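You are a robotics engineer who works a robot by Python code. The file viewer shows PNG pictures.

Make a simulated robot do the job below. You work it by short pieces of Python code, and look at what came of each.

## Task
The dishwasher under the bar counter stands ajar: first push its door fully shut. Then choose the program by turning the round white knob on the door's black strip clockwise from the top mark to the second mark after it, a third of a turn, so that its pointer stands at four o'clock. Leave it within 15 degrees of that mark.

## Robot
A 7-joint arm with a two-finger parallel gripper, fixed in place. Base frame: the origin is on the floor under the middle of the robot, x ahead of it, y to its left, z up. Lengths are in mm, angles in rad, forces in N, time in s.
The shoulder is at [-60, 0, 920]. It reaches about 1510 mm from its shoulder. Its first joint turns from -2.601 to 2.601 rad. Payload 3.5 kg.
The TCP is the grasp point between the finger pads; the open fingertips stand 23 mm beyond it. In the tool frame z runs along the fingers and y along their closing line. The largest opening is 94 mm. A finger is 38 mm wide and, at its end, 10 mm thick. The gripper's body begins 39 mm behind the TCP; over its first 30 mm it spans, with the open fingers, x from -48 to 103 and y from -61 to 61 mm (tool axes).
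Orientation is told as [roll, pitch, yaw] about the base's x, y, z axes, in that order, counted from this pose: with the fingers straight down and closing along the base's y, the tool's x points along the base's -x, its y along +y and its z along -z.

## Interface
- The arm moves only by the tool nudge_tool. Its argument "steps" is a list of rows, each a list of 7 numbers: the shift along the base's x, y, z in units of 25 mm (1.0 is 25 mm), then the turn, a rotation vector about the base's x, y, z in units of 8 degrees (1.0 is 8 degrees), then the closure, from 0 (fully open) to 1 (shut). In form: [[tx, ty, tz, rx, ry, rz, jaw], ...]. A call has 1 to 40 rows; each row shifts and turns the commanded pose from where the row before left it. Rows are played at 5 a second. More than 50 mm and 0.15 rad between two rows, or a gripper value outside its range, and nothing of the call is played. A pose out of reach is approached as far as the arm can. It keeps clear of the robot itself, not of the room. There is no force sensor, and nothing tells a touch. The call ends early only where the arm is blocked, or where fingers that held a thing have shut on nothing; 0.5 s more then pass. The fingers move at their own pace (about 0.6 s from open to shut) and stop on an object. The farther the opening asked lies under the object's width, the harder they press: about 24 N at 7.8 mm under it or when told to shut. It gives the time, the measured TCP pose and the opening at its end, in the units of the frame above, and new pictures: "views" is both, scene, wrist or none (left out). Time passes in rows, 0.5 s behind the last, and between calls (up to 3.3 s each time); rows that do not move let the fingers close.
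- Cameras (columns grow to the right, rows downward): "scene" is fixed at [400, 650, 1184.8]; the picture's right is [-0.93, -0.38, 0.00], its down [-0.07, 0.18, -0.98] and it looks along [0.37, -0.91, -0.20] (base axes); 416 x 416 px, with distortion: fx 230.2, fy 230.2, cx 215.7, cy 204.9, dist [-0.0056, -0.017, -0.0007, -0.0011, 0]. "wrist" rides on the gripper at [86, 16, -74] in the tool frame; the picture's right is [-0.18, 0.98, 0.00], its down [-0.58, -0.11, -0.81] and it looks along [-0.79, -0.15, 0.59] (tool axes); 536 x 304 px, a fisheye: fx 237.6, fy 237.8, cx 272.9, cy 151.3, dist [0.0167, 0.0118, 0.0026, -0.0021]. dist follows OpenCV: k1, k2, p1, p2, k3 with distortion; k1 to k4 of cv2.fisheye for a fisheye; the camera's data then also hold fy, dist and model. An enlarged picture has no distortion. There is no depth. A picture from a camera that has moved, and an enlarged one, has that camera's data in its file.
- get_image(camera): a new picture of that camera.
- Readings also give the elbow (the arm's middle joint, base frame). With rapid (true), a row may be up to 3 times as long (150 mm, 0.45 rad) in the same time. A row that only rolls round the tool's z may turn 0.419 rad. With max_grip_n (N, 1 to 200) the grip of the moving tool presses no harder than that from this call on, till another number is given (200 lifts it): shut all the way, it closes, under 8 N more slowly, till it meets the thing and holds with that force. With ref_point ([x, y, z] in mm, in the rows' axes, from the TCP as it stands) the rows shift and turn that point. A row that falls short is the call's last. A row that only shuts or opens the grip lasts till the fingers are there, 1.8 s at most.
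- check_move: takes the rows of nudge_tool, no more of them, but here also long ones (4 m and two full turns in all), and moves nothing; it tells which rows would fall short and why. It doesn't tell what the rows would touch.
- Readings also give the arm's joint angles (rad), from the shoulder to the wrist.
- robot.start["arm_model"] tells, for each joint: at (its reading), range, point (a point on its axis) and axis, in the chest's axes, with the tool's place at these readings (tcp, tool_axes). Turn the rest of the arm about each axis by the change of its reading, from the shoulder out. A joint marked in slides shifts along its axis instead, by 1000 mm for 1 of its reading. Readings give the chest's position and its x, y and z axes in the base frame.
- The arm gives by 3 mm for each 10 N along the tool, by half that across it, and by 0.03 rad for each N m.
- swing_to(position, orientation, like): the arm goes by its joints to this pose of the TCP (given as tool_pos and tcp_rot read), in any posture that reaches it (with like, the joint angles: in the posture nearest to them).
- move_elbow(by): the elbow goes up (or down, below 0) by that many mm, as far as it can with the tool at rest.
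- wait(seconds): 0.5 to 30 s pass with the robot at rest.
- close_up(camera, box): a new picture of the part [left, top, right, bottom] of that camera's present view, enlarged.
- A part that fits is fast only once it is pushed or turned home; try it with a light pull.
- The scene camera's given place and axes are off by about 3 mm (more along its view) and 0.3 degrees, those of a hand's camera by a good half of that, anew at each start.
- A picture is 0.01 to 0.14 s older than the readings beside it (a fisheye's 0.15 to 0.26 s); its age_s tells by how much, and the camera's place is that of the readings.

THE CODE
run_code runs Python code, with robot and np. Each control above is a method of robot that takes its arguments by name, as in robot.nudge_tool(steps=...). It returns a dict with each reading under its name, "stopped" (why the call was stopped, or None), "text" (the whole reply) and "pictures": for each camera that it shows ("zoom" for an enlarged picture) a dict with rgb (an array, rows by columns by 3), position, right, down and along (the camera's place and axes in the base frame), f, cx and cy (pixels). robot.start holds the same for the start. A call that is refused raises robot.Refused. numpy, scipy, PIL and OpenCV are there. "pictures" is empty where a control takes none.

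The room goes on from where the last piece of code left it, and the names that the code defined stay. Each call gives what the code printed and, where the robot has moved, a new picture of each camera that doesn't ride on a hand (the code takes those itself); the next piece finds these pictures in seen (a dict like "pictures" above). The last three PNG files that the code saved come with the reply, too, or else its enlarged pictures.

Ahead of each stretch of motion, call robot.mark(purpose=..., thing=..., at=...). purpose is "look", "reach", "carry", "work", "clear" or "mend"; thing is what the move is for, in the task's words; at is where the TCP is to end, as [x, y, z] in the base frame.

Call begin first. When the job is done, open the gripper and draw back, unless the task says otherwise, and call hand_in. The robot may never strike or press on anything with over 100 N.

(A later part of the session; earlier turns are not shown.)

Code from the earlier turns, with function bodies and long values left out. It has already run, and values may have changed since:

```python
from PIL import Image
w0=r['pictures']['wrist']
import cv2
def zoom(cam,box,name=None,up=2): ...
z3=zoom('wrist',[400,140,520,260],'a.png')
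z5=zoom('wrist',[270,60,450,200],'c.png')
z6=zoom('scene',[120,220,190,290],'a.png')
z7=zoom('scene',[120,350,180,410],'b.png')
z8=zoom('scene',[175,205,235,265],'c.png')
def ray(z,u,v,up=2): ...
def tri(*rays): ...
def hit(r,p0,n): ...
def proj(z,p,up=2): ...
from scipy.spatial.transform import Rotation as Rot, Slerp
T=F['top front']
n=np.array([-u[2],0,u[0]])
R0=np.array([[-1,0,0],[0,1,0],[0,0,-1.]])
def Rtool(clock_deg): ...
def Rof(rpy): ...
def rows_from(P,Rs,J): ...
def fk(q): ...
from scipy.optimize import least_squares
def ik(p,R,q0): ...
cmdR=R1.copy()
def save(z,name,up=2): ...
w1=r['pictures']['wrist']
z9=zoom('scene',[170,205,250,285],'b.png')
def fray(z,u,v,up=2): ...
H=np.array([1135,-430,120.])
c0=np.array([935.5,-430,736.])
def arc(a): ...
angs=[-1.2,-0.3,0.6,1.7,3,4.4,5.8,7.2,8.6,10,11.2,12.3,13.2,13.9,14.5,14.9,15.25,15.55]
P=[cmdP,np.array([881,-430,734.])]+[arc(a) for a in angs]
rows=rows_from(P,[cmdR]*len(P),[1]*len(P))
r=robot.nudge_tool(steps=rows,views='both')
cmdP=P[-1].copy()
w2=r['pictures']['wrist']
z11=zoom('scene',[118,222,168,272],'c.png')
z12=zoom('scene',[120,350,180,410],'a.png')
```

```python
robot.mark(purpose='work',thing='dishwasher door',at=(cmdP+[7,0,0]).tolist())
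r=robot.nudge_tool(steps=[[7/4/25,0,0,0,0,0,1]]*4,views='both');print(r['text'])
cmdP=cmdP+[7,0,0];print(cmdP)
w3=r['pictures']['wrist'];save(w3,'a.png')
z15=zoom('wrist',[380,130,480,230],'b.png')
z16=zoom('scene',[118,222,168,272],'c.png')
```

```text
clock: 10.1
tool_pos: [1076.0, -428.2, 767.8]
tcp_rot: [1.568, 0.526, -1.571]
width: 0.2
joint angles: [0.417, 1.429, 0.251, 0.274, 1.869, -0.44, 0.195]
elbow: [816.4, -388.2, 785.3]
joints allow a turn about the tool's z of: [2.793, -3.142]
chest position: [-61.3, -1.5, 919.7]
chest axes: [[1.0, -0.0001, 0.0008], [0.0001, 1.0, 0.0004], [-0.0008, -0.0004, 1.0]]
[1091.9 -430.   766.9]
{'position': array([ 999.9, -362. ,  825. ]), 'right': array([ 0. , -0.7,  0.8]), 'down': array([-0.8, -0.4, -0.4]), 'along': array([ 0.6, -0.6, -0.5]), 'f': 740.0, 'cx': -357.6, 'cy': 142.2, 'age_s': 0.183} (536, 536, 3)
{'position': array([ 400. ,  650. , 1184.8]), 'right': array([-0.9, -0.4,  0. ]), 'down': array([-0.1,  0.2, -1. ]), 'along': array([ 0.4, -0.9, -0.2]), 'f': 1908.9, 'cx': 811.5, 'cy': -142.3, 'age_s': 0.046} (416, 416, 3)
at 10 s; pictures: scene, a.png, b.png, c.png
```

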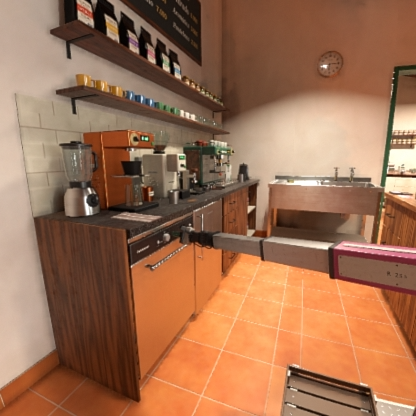

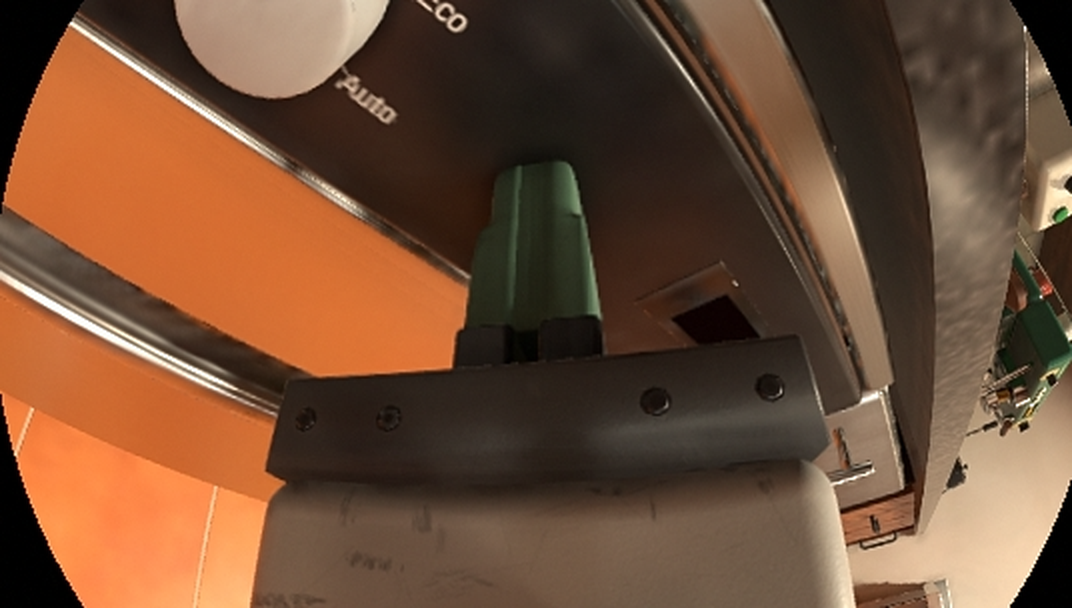

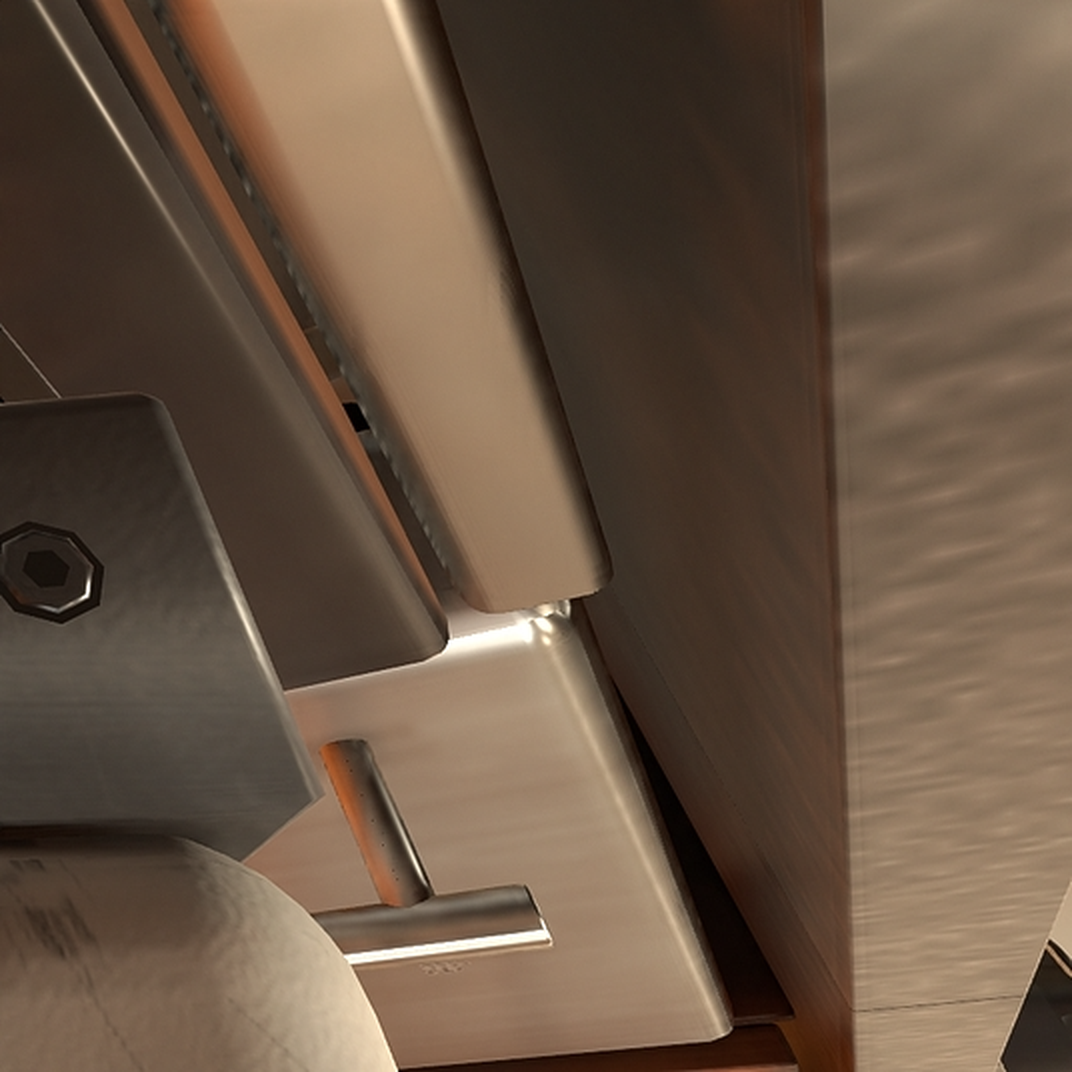

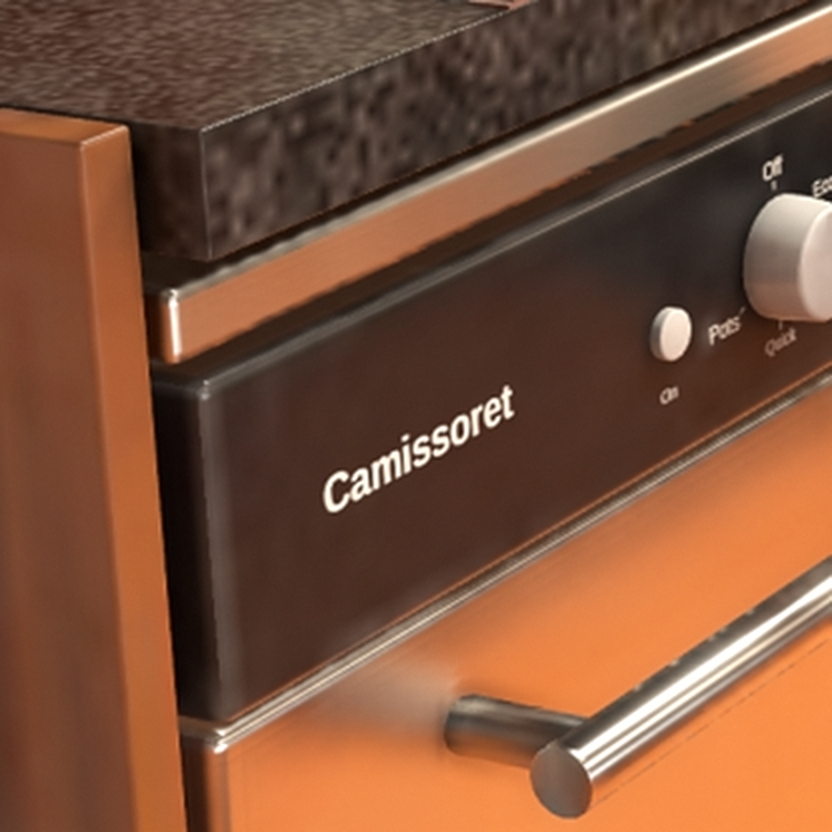

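```python
print(hit(ray(z12,301,405),[0,-85,0],[0,1,0]),hit(ray(z11,220,741),[0,-85,0],[0,1,0]))
def rect(z,O,ex,ey,W,Hh,sc):
    uu,vv=np.meshgrid(np.arange(W),np.arange(Hh))
    Pw=np.array(O,float)+uu[...,None]/sc*np.array(ex)+vv[...,None]/sc*np.array(ey)-z['position']
    a=Pw@z['along'];x=Pw@z['right'];y=Pw@z['down']
    if z.get('model')=='fisheye':
        rr=np.hypot(x,y);t=np.arctan2(rr,a);k=z['dist'];td=t*(1+k[0]*t**2+k[1]*t**4+k[2]*t**6+k[3]*t**8)
        mx=x/rr*td*z['f']+z['cx'];my=y/rr*td*z['fy']+z['cy']
    else: mx=x/a*z['f']+z['cx'];my=y/a*z['f']+z['cy']
    return cv2.remap(z['rgb'],mx.astype('f4'),my.astype('f4'),cv2.INTER_CUBIC)
sc0=robot.start['pictures']['scene']
tiles=[]
for yy in (-85,-680):
  col=[]
  for zc in (690,550,400,250,125):
    c=proj(sc0,[1107,yy,zc],1)
    z=robot.close_up(camera='scene',box=[int(c[0]-15),int(c[1]-15),int(c[0]+15),int(c[1]+15)])['pictures']['zoom']
    t=rect(z,[1135,yy,zc+10],[-1,0,0],[0,0,-1],500,200,10)
    t[::4,280]=[0,255,255];col.append(t)
  tiles.append(np.vstack(col))
Image.fromarray(np.hstack(tiles)).save('a.png')
z17=zoom('scene',[155,225,180,250],'b.png')
Image.fromarray(rect(w3,[1099,-300,830],[0,-1,0],[0,0,-1],960,960,8)).save('c.png')
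```

```text
[1107.8  -85.    97.7] [1107.5  -85.   715.6]
{'position': array([ 400. ,  650. , 1184.8]), 'right': array([-0.9, -0.4,  0. ]), 'down': array([-0.1,  0.2, -1. ]), 'along': array([ 0.4, -0.9, -0.2]), 'f': 3230.4, 'cx': 884.4, 'cy': -249.7, 'age_s': 0.046} (416, 416, 3)
at 10 s; pictures: a.png, b.png, c.png
```

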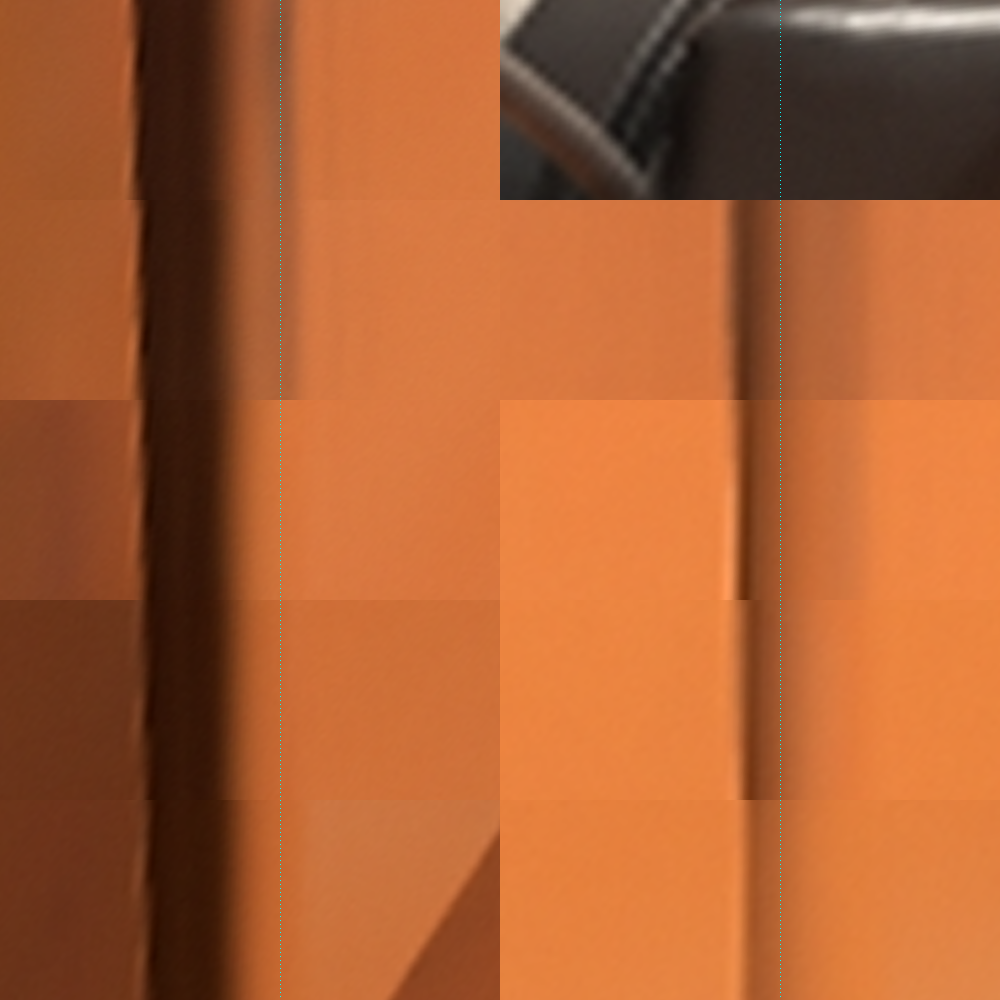

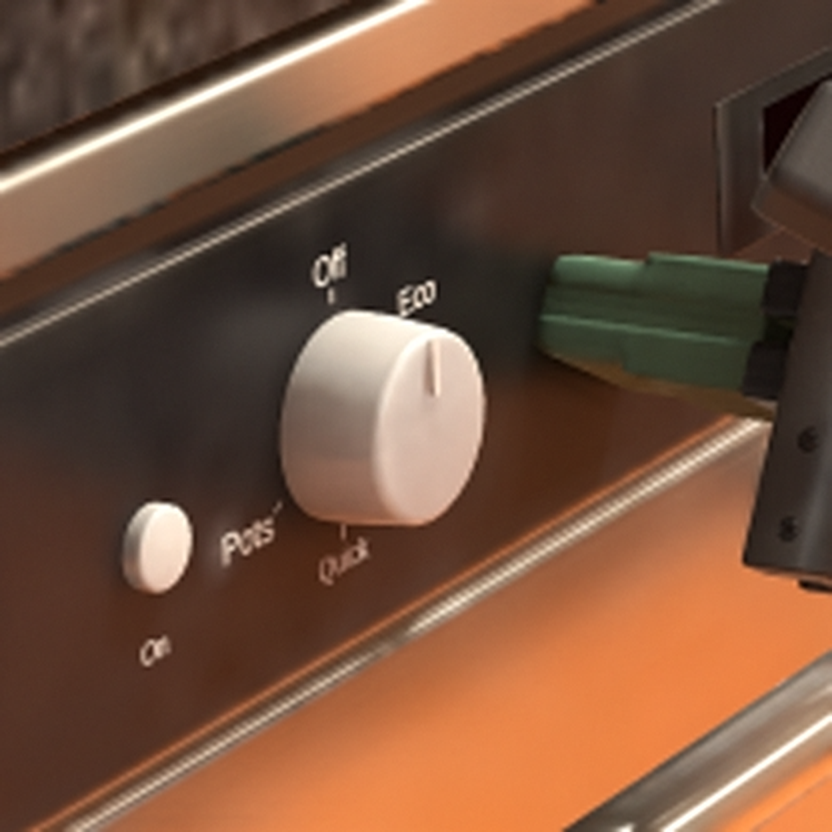

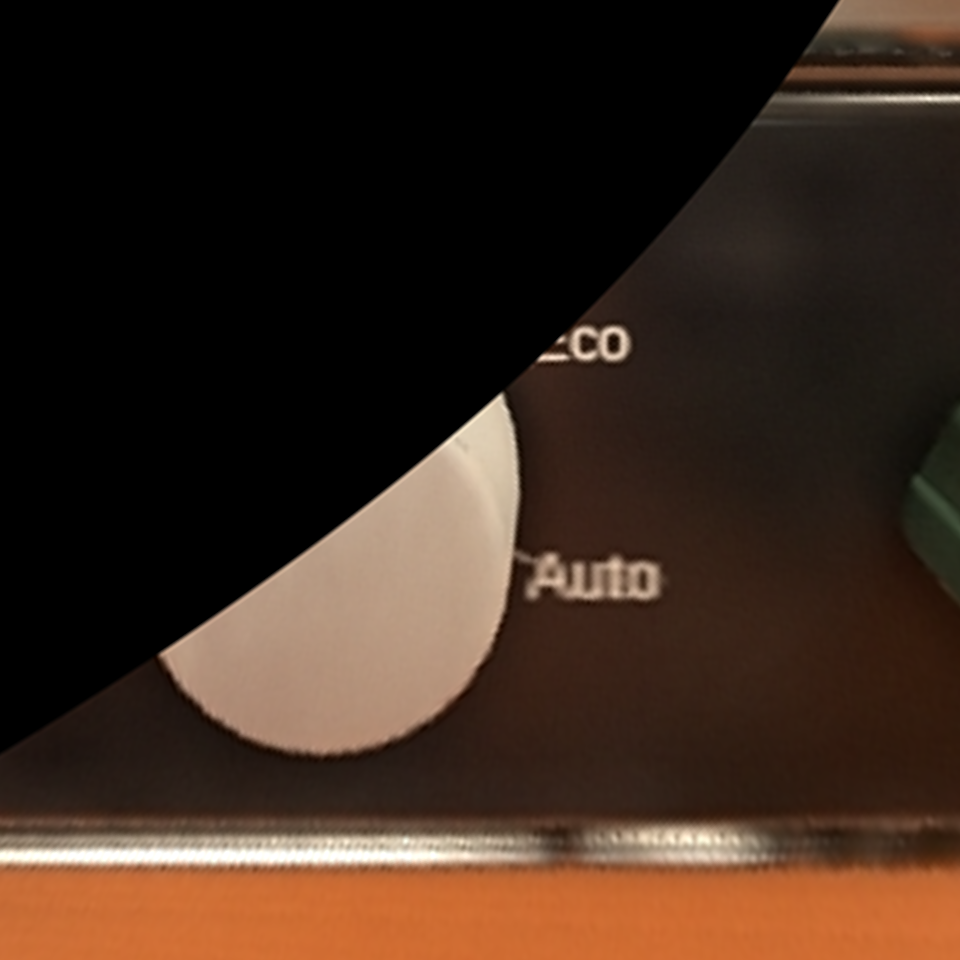

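```python
P=[cmdP]+[np.array(p,float) for p in [(1078,-430,767),(1061,-428,767),(1046,-420,767.5),(1037,-403,768),(1034,-381,769),(1035,-361,769.5),(1038,-349,770),(1040,-344.5,770)]]
J=[1,1,1,0.9,0.7,0.5,0.35,0.3,0.3]
robot.mark(purpose='reach',thing='round white knob',at=P[-1].tolist())
r=robot.nudge_tool(steps=rows_from(P,[cmdR]*len(P),J),views='both');print(r['text'])
cmdP=P[-1].copy()
w4=robot.get_image(camera='wrist')['pictures']['wrist'];save(w4,'a.png')
Image.fromarray(rect(w4,[1099,-284,830],[0,-1,0],[0,0,-1],960,960,8)).save('b.png')
z18=zoom('scene',[118,222,168,272],'c.png')
```

```text
clock: 12.1
tool_pos: [1042.0, -347.2, 771.4]
tcp_rot: [1.57, 0.527, -1.573]
width: 66.2
joint angles: [0.356, 1.424, 0.22, 0.243, 1.941, -0.384, 0.129]
elbow: [776.6, -309.1, 785.5]
joints allow a turn about the tool's z of: [2.793, -3.142]
chest position: [-60.5, -1.6, 919.8]
chest axes: [[1.0, 0.0, 0.0001], [0.0, 1.0, 0.0004], [-0.0001, -0.0004, 1.0]]
{'position': array([ 400. ,  650. , 1184.8]), 'right': array([-0.9, -0.4,  0. ]), 'down': array([-0.1,  0.2, -1. ]), 'along': array([ 0.4, -0.9, -0.2]), 'f': 1908.9, 'cx': 811.5, 'cy': -142.3, 'age_s': 0.056} (416, 416, 3)
at 12 s; pictures: scene, a.png, b.png, c.png
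```

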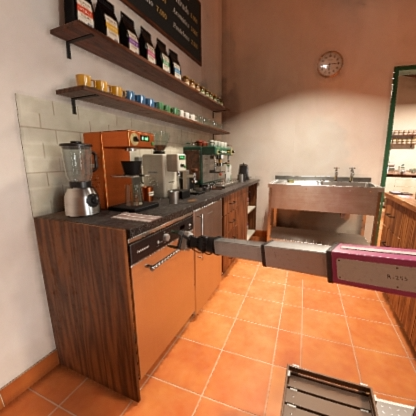

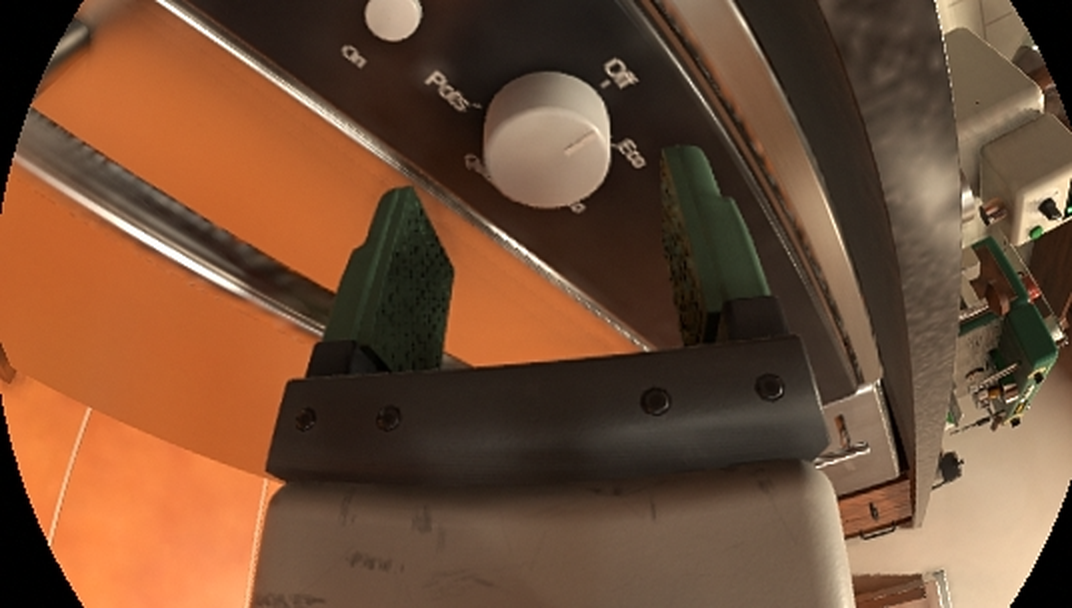

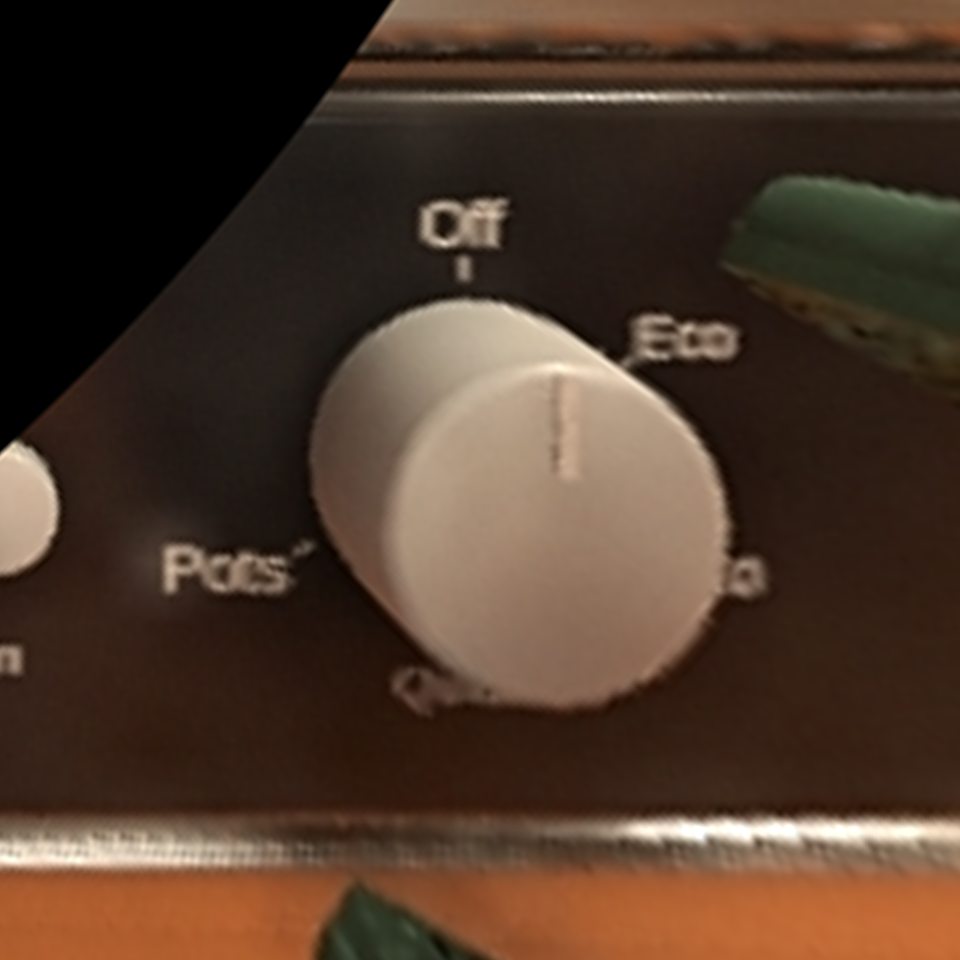

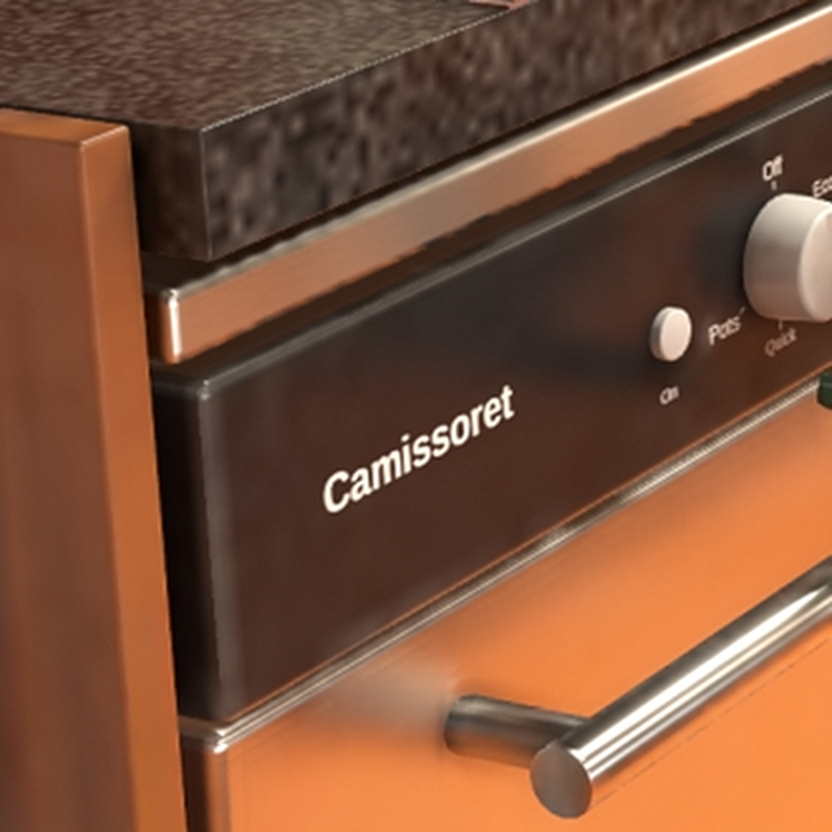

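```python
z19=zoom('wrist',[180,0,380,200],'a.png')
z20=zoom('scene',[158,225,188,255],'b.png')
rr=robot.get_image(camera='wrist');print(rr['text'])
def rray(z,O,u,v,sc=8):
    p=np.array(O,float)+[0,-u/sc,-v/sc];d=p-z['position'];return z['position'],d/np.linalg.norm(d)
O3=[1099,-300,830];O4=[1099,-284,830]
print(tri(rray(w3,O3,615,343),rray(w4,O4,720,340)))
print(tri(rray(w3,O3,645,580),rray(w4,O4,748,578)))
print(tri(ray(z17,332,296),rray(w4,O4,464,268)))
print(tri(ray(z17,277,508),rray(w4,O4,303,550)))
print(w4['position'],w3['position'])
```

```text
{'position': array([ 966.6, -278.5,  827.9]), 'right': array([ 0. , -0.7,  0.8]), 'down': array([-0.8, -0.4, -0.4]), 'along': array([ 0.6, -0.6, -0.5]), 'f': 517.9, 'cx': 246.2, 'cy': 414.7, 'age_s': 0.193} (536, 536, 3)
{'position': array([ 400. ,  650. , 1184.8]), 'right': array([-0.9, -0.4,  0. ]), 'down': array([-0.1,  0.2, -1. ]), 'along': array([ 0.4, -0.9, -0.2]), 'f': 3181.4, 'cx': 798.5, 'cy': -277.5, 'age_s': 0.056} (416, 416, 3)
taken
(array([1103.7, -377.5,  785.7]), [0.4, 0.4])
(array([1103.8, -381.4,  754.7]), [0.4, 0.4])
(array([1106.8, -345.3,  793.1]), [1.6, 1.6])
(array([1107.4, -324.7,  756.2]), [0.8, 0.8])
[ 966.6 -278.5  827.9] [ 999.9 -362.   825. ]
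at 12 s; pictures: a.png, b.png
```

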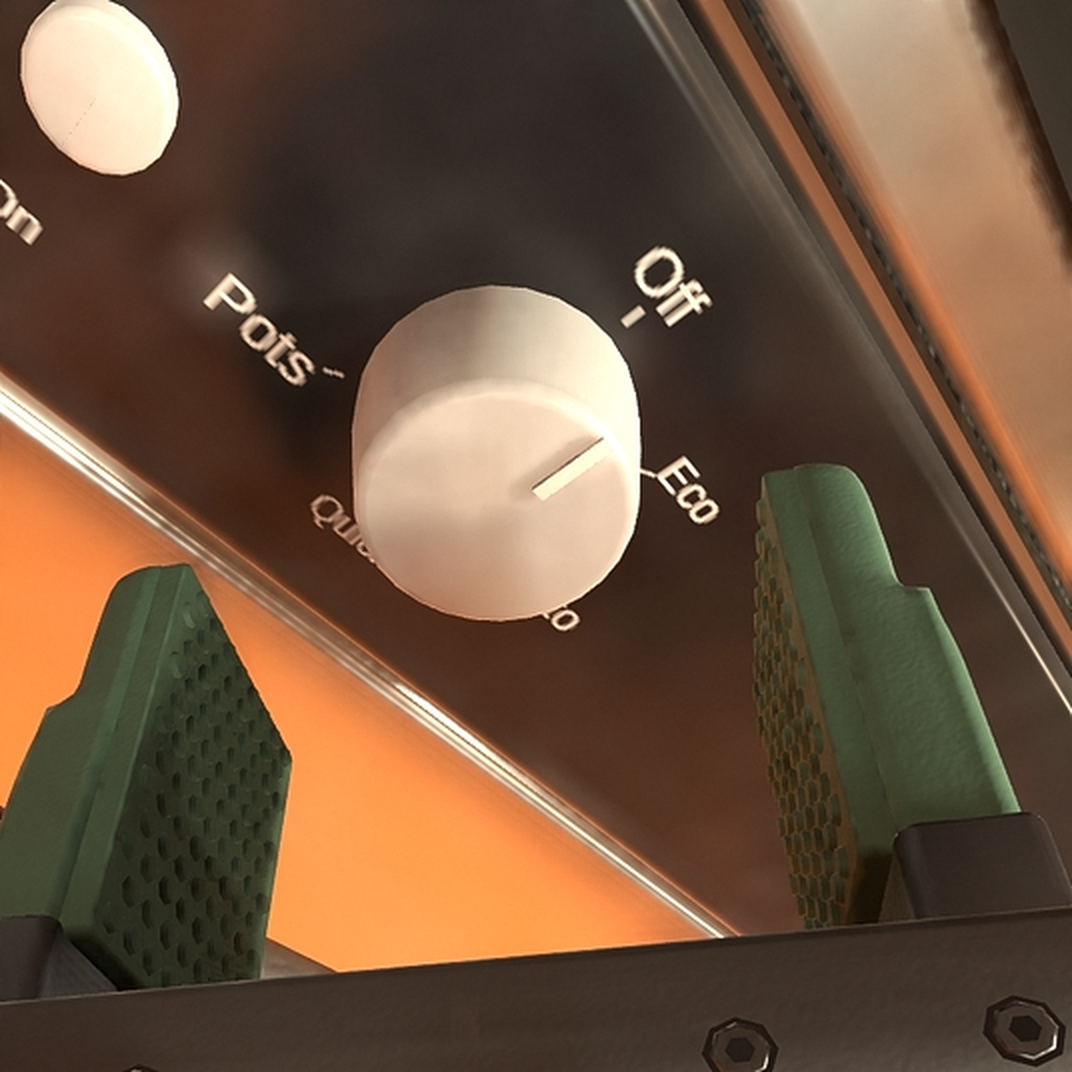

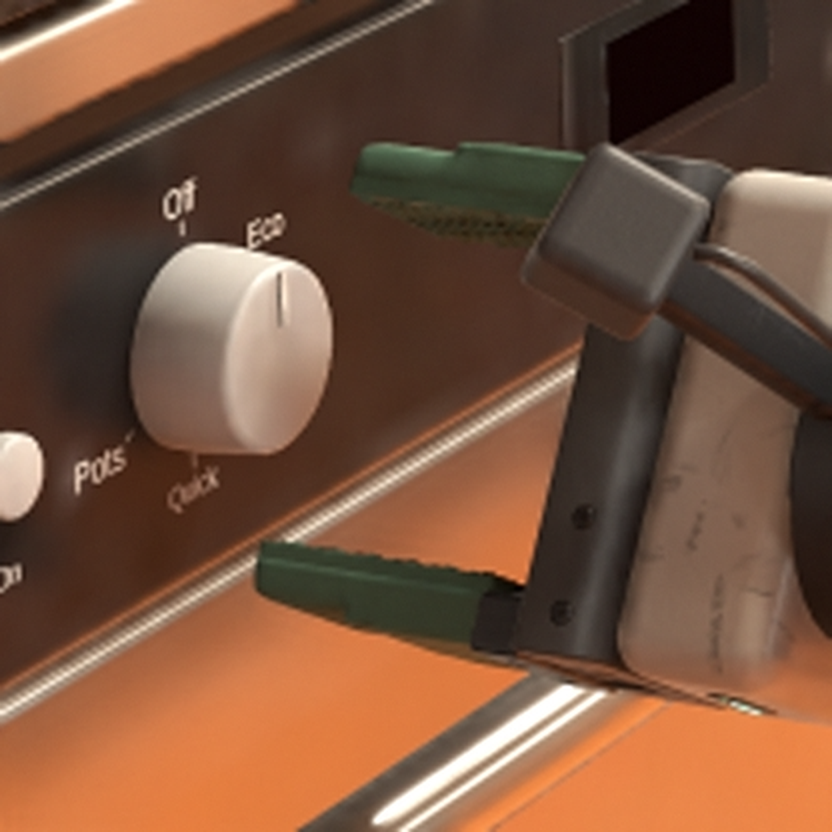

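```python
Rm=Rof(r['tcp_rot']);camT=np.array([86,16,-74.])
tcp_c=z19['position']-Rm@camT;print('tcp from cam',tcp_c,'cmd',cmdP)
def tray(z,u,v):
    o,d=ray(z,u,v);return camT,Rm.T@d
for nm,a,y in [('R tip near',(763,475),33.1),('L tip near',(190,565),-33.1),('L tip far',(291,755),-33.1),('L base near',(95,935),-33.1),('R base near',(862,880),33.1),('L far edge',(263,970),-33.1),('R tip far',(752,665),33.1),('R far edge',(805,925),33.1)]:
    print(nm,hit(tray(z19,*a),[0,y,0],[0,1,0]))
front=[(365,500),(372,555),(400,590),(445,614),(497,622),(550,611),(595,580),(627,535),(638,490)]
base=[(353,425),(366,367),(400,320),(445,295),(495,285),(545,294),(592,322),(624,362),(639,415)]
def fit(pts,x):
    Q=np.array([hit(ray(z19,*a),[x,0,0],[1,0,0])[1:] for a in pts])
    s=least_squares(lambda c:np.linalg.norm(Q-c[:2],axis=1)-c[2],[*Q.mean(0),20]);return s.x,np.abs(s.fun).max().round(2)
for x in (1097,1099,1101,1103.7):
    a=hit(ray(z19,632,317),[x,0,0],[1,0,0]);b=hit(ray(z19,334,373),[x,0,0],[1,0,0]);c=hit(ray(z19,647,472),[x,0,0],[1,0,0])
    print(x,fit(base,x),a,(b+c)/2)
for x in (1076,1078,1080,1082,1084,1086): print(x,fit(front,x),hit(ray(z19,537,494),[x,0,0],[1,0,0]),hit(ray(z19,607,445),[x,0,0],[1,0,0]))
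print('tips in scene',tri(ray(z19,190,565),ray(z20,259,545)),tri(ray(z19,763,475),ray(z20,352,190)))
print(tcp_c+Rm@[13,-33.1,23],tcp_c+Rm@[13,33.1,23])
```

```text
tcp from cam [1040.4 -344.9  770.8] cmd [1040.  -344.5  770. ]
R tip near [ 9.6 33.1 29.3]
L tip near [ 15.3 -33.1  21.6]
L tip far [-19.1 -33.1  21.6]
L base near [ 14.9 -33.1 -27.6]
R base near [  8.2  33.1 -25.5]
L far edge [-20.4 -33.1 -12.2]
R tip far [-26.7  33.1  34.7]
R far edge [-27.3  33.1  -9. ]
1097 (array([-342.1,  773.3,   19.7]), np.float64(0.23)) [1097.  -341.4  796.8] [1097.  -341.6  774. ]
1099 (array([-343.1,  772.5,   20. ]), np.float64(0.23)) [1099.  -342.4  796.4] [1099.  -342.6  773.2]
1101 (array([-344.1,  771.7,   20.4]), np.float64(0.24)) [1101.  -343.3  795.9] [1101.  -343.6  772.4]
1103.7 (array([-345.4,  770.5,   20.8]), np.float64(0.24)) [1103.7 -344.6  795.2] [1103.7 -344.9  771.2]
1076 (array([-341.5,  774. ,   17.2]), np.float64(0.75)) [1076.  -341.9  780.2] [1076.  -342.   790.8]
1078 (array([-342.6,  773.1,   17.5]), np.float64(0.76)) [1078.  -343.1  779.4] [1078.  -343.2  790.1]
1080 (array([-343.8,  772.1,   17.8]), np.float64(0.78)) [1080.  -344.2  778.5] [1080.  -344.4  789.4]
1082 (array([-344.9,  771.1,   18.2]), np.float64(0.79)) [1082.  -345.4  777.6] [1082.  -345.5  788.8]
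1084 (array([-346.1,  770.1,   18.5]), np.float64(0.8)) [1084.  -346.5  776.7] [1084.  -346.7  788.1]
1086 (array([-347.2,  769.1,   18.8]), np.float64(0.82)) [1086.  -347.7  775.9] [1086.  -347.8  787.4]
tips in scene (array([1074.6, -319.8,  739.8]), [0.1, 0.1]) (array([1073.9, -355.5,  801.8]), [1.6, 1.6])
[1063.5 -317.1  748.7] [1063.5 -350.4  805.9]
at 12 s; pictures: none, as the robot has not moved
```

```python
def camR(z): return np.column_stack([z['right'],z['down'],z['along']])
Rct=R0.T@camR(w0)
def toolpose(z):
    R=camR(z)@Rct.T;return z['position']-R@camT,R
def cdir(z,u,v):
    o,d=(fray if z.get('model')=='fisheye' else ray)(z,u,v);return camR(z).T@d
# observations: (name, camera kind, picture, u, v, wrist picture giving tool pose or None, half opening sign*h)
W=[];S=[]
st={'top front':[(z3,702,467),(z6,549,459)],'top back':[(z3,645,525),(z6,431,404)],'button':[(z3,225,412),(z6,809,388)],'counter top':[(z3,637,751),(z6,123,117)],'counter low':[(z3,590,685),(z6,128,210)],
'handle end':[(z3,394,243),(z6,703,746)],'door bottom':[(z5,737,328),(z7,302,416)],'panel foot':[(z5,722,255),(z7,297,682)],'C':[(z3,541,403),(z6,595,527)],'t':[(z3,369,410),(z6,712,446)],
'disp tl':[(w1,703,220),(z8,441,418)],'disp bl':[(w1,656,236),(z8,428,467)],'disp tr':[(w1,751,286),(z8,493,379)],'disp br':[(w1,707,295),(z8,480,428)],
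'D off':[(z19,632,317),(z17,332,296),(z20,183,229)],'D pots':[(z19,334,373),(z17,277,508),(z20,130,436)],'D eco o':[(z19,706,511),(w3,456,22),(z17,430,292)],'D auto o':[(z19,565,619),(w3,385,113)],
'D frame tl':[(w3,722,262),(z17,716,106),(z20,562,40)],'D disp tl':[(w3,726,294),(z20,607,47)]}
names=list(st)
X0=np.array([tri(*[(fray if o[0].get('model')=='fisheye' else ray)(*o) for o in st[k]])[0] for k in names])
fo=[(z19,763,475,z19,1,1,33.1),(z19,190,565,z19,1,-1,33.1),(z19,291,755,z19,-1,-1,33.1),(z5,441,272,z5,1,1,47.1),(z5,405,507,z5,-1,1,47.1),(w3,534,164,w3,1,0,0),
    (z20,259,545,z19,1,-1,33.1),(z20,352,190,z19,1,1,33.1),(z17,541,303,w3,1,0,0)]
def isscene(z): return abs(z['position'][1]-650)<1
def pred(z,p,x):
    if isscene(z): o=z['position']+camR(z)@x[0:3];R=camR(z)@Rot.from_rotvec(x[3:6]).as_matrix();k=x[12]
    else: o=z['position']+camR(z)@x[6:9];R=camR(z)@Rot.from_rotvec(x[9:12]).as_matrix();k=x[13]
    d=R.T@(p-o);dist=np.linalg.norm(d);d=d*[1+k,1+k,1];return d/np.linalg.norm(d),dist
def res(x,show=False):
    X=x[18:].reshape(-1,3);hw,pad,tz,xd=x[14:18];out=[x[0:3]/[3,3,6],x[3:6]/0.005,x[6:9]/[1.7,1.7,4],x[9:12]/0.003,x[12:14]/0.005,[(hw-18)/1.5,pad/0.7,(tz-22.5)/0.7]]
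    for k,p in zip(names,X):
        for z,u,v in st[k]:
            d,dist=pred(z,p,x);e=(d-cdir(z,u,v))*dist;sg=np.hypot(0.4,dist*(0.0006 if isscene(z) else 0.003));out.append(e/sg)
            if show: print(k,e)
        if k[0:2]=='D ': out.append([(p[0]-xd)/0.4])
        if k=='panel foot': out.append([p[2]/1.5])
    for z,u,v,zt,sx,sy,h in fo:
        t,R=toolpose(zt);p=t+R@[sx*hw,sy*(h+pad),tz];d,dist=pred(z,p,x);e=(d-cdir(z,u,v))*dist;out.append(e/(1.2 if isscene(z) else 0.6))
        if show: print('finger',e)
    out.append([(toolpose(w3)[0][0]+23-xd)/1.0])
    return np.concatenate(out)
x0=np.r_[np.zeros(14),18,0,22.5,1099,X0.ravel()]
sol=least_squares(res,x0,x_scale='jac');xb=sol.x;res(xb,True)
print(sol.cost,np.round(xb[:18],4).tolist())
XX=dict(zip(names,xb[18:].reshape(-1,3)));print({k:v for k,v in XX.items() if k[:2]=='D '})
def corr(z):
    z2=dict(z);i=0 if isscene(z) else 6;k=xb[12 if i==0 else 13]
    z2['position']=z['position']+camR(z)@xb[i:i+3];R=camR(z)@Rot.from_rotvec(xb[i+3:i+6]).as_matrix()
    z2['right'],z2['down'],z2['along']=R.T;z2['f']=z['f']*(1+k)
    if 'fy' in z: z2['fy']=z['fy']*(1+k)
    return z2
def fit(z,pts,x):
    Q=np.array([hit(ray(z,*a),[x,0,0],[1,0,0])[1:] for a in pts])
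    s=least_squares(lambda c:np.linalg.norm(Q-c[:2],axis=1)-c[2],[*Q.mean(0),20]);return s.x
print(fit(corr(z19),base,xb[17]))
print(tri(ray(corr(z19),537,494),ray(corr(z20),284,326)),tri(ray(corr(z19),607,445),ray(corr(z20),283,272)))
```

```text
top front [-0.1  1.1 -0.2]
top front [ 0.   0.1 -0. ]
top back [ 0.  -0.7  0.1]
top back [-0.  -0.1 -0. ]
button [ 0.1 -0.9  0.1]
button [-0.  -0.1  0. ]
counter top [ 0.1 -0.9  0.3]
counter top [-0.  -0.1 -0. ]
counter low [ 0.1 -1.   0.3]
counter low [-0.  -0.1 -0. ]
handle end [ 0.  -1.2 -0.1]
handle end [-0.1 -0.1  0. ]
door bottom [-0.  -1.3 -0.4]
door bottom [-0.  -0.1 -0. ]
panel foot [-1.8 -0.6  0.9]
panel foot [-0.   0.  -0.1]
C [-0.  -0.1 -0. ]
C [ 0. -0. -0.]
t [ 0.  -0.3  0. ]
t [-0. -0. -0.]
disp tl [-0.1  0.   0. ]
disp tl [ 0.  -0.1  0. ]
disp bl [-0.3  0.1  0.1]
disp bl [ 0.  -0.4  0.1]
disp tr [ 0.1  0.  -0.1]
disp tr [-0.1  0.2 -0. ]
disp br [ 0.1 -0.  -0.1]
disp br [-0.1  0.2 -0. ]
D off [0.3 0.2 0. ]
D off [-0.3  0.2 -0.1]
D off [-0.5  0.1 -0.1]
D pots [0.1 0.1 0.1]
D pots [-0.1 -0.1 -0. ]
D pots [-0.5  0.1 -0.1]
D eco o [0.2 0.8 0.2]
D eco o [-0.  -0.4 -0.3]
D eco o [-0.1  0.2 -0.1]
D auto o [0.2 0.9 0.2]
D auto o [-0.1 -0.4 -0.2]
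D frame tl [-0.2 -0.4  0. ]
D frame tl [ 0.7 -0.1  0.1]
D frame tl [0.3 0.1 0. ]
D disp tl [-0.1 -0.1  0. ]
D disp tl [ 0.2 -0.1  0. ]
finger [-0.1 -0.1 -0. ]
finger [ 0.  -0.2 -0. ]
finger [-0.1 -0.4 -0. ]
finger [-0.1 -0.2 -0. ]
finger [ 0.2  0.5 -0. ]
finger [-0.1  0.2  0.1]
finger [ 0.6 -0.5  0.2]
finger [-0.5  0.9 -0.2]
finger [ 1.5 -0.3  0.3]
11.737087131987968 [-0.4471, -1.6699, -1.0106, 0.0024, 0.0043, 0.0031, 0.4874, -0.8781, -6.6176, 0.0021, -0.0015, -0.0024, -0.0, 0.0029, 17.7776, 0.6836, 22.7967, 1097.4964]
{'D off': array([1097.4, -338.9,  800.1]), 'D pots': array([1097.4, -318.7,  764.8]), 'D eco o': array([1097.6, -372.1,  790.8]), 'D auto o': array([1097.6, -375.5,  760.8]), 'D frame tl': array([1097.5, -481. ,  799. ]), 'D disp tl': array([1097.5, -499. ,  792.7])}
[-339.4  775.9   20.2]
(array([1074. , -338.1,  783.8]), [0.0, 0.0]) (array([1073.7, -338. ,  794.7]), [0.1, 0.1])
at 12 s; pictures: none, as the robot has not moved
```

```python
G=np.array([1070,-339.4,775.0])
P=[cmdP]+[cmdP+(G-cmdP)*np.array([a,b,b]) for a,b in [(0.22,0.45),(0.5,0.85),(0.76,1),(0.93,1),(1,1),(1,1)]]
J=[0.3,0.3,0.3,0.33,0.38,0.42,1]
robot.mark(purpose='reach',thing='round white knob',at=G.tolist())
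r=robot.nudge_tool(steps=rows_from(P,[cmdR]*len(P),J),views='both');print(r['text'])
cmdP=G.copy()
z21=zoom('wrist',[180,0,380,200],'a.png')
z22=zoom('scene',[158,225,188,255],'b.png')
print(toolpose(z21)[0])
```

```text
clock: 14.2
tool_pos: [1071.1, -340.0, 778.2]
tcp_rot: [1.571, 0.526, -1.571]
width: 39.1
joint angles: [0.339, 1.433, 0.232, 0.255, 1.939, -0.367, 0.133]
elbow: [807.6, -307.8, 791.6]
joints allow a turn about the tool's z of: [2.793, -3.142]
chest position: [-60.5, -1.5, 919.8]
chest axes: [[1.0, 0.0, 0.0001], [0.0, 1.0, 0.0003], [-0.0001, -0.0003, 1.0]]
{'position': array([ 995.1, -271.5,  834.6]), 'right': array([ 0. , -0.7,  0.8]), 'down': array([-0.8, -0.4, -0.4]), 'along': array([ 0.6, -0.6, -0.5]), 'f': 517.9, 'cx': 246.2, 'cy': 414.7, 'age_s': 0.203} (536, 536, 3)
{'position': array([ 400. ,  650. , 1184.8]), 'right': array([-0.9, -0.4,  0. ]), 'down': array([-0.1,  0.2, -1. ]), 'along': array([ 0.4, -0.9, -0.2]), 'f': 3181.4, 'cx': 798.5, 'cy': -277.5, 'age_s': 0.033} (416, 416, 3)
[1069.4 -337.7  777.7]
at 14 s; pictures: scene, a.png, b.png
```

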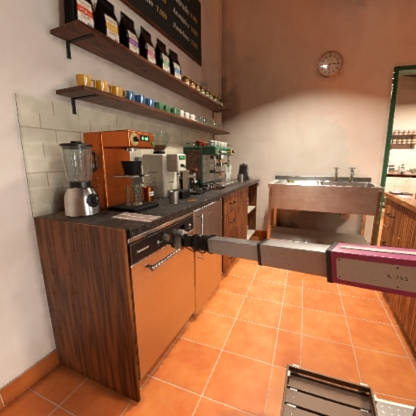

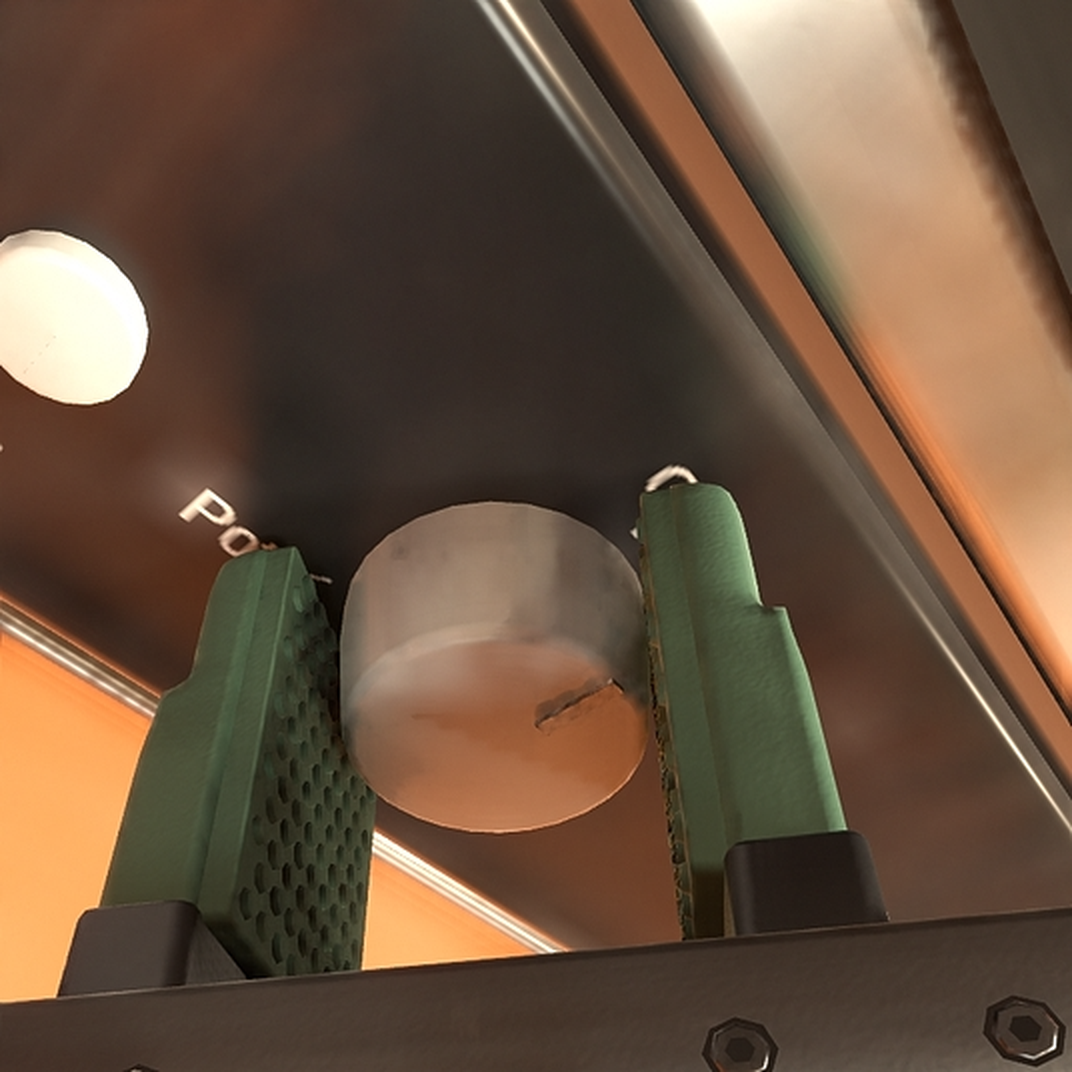

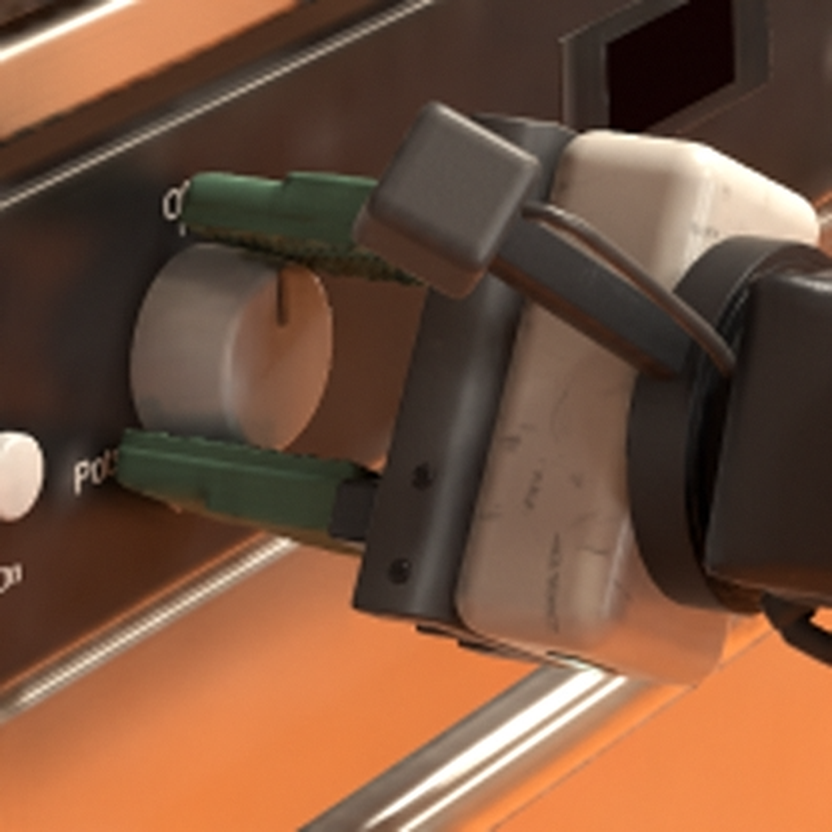

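```python
kc=fit(corr(z21),[(342,625),(356,568),(390,533),(440,509),(495,501),(550,509),(595,530),(630,565)],xb[17]);print(kc)
N=12;s=np.linspace(0,1,N+1);s=0.6*(3*s**2-2*s**3)+0.4*s
G2=G+[0,0.3,0.8]
P=[G+(G2-G)*k for k in s];Rs=[Rtool(-60+120*k) for k in s]
rows=rows_from(P,Rs,[1]*len(P))
try:
    c=robot.check_move(steps=rows)['text']
except robot.Refused as e: c=str(e)
print(c)
N=18;s=np.linspace(0,1,N+1);s=0.5*(3*s**2-2*s**3)+0.5*s
P=[G+(G2-G)*k for k in s];Rs=[Rtool(-60+120*k) for k in s]
rows=rows_from(P,Rs,[1]*len(P))
if np.linalg.norm(kc[:2]-G[1:])<3 and 'in reach' in robot.check_move(steps=rows)['text']:
    robot.mark(purpose='work',thing='round white knob',at=G2.tolist())
    r=robot.nudge_tool(steps=rows,views='both');print(r['text'])
    cmdP=G2.copy();cmdR=Rs[-1]
    z23=zoom('wrist',[180,0,380,200],'a.png')
    z24=zoom('scene',[158,225,188,255],'b.png')
    Image.fromarray(rect(corr(z23),[1074.5,-299,816],[0,-1,0],[0,0,-1],800,800,10)).save('c.png')
    print(toolpose(z23)[0])
```

```text
[-341.   775.    20.6]
every row is in reach
clock: 18.2
tool_pos: [1071.2, -341.0, 778.3]
tcp_rot: [-1.574, 0.52, 1.565]
width: 39.1
joint angles: [0.34, 1.433, 0.234, 0.255, 1.957, -0.363, 2.215]
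elbow: [805.9, -308.3, 791.5]
joints allow a turn about the tool's z of: [0.698, -5.236]
chest position: [-60.5, -1.8, 919.8]
chest axes: [[1.0, 0.0, 0.0001], [0.0, 1.0, 0.0006], [-0.0001, -0.0006, 1.0]]
{'position': array([ 995.1, -423.3,  805.7]), 'right': array([ 0. , -0.3, -0.9]), 'down': array([-0.8,  0.6, -0.2]), 'along': array([ 0.6,  0.8, -0.3]), 'f': 517.9, 'cx': 246.2, 'cy': 414.7, 'age_s': 0.205} (536, 536, 3)
{'position': array([ 400. ,  650. , 1184.8]), 'right': array([-0.9, -0.4,  0. ]), 'down': array([-0.1,  0.2, -1. ]), 'along': array([ 0.4, -0.9, -0.2]), 'f': 3181.4, 'cx': 798.5, 'cy': -277.5, 'age_s': 0.068} (416, 416, 3)
[1069.7 -341.2  777.1]
at 18 s; pictures: scene, a.png, b.png, c.png
```

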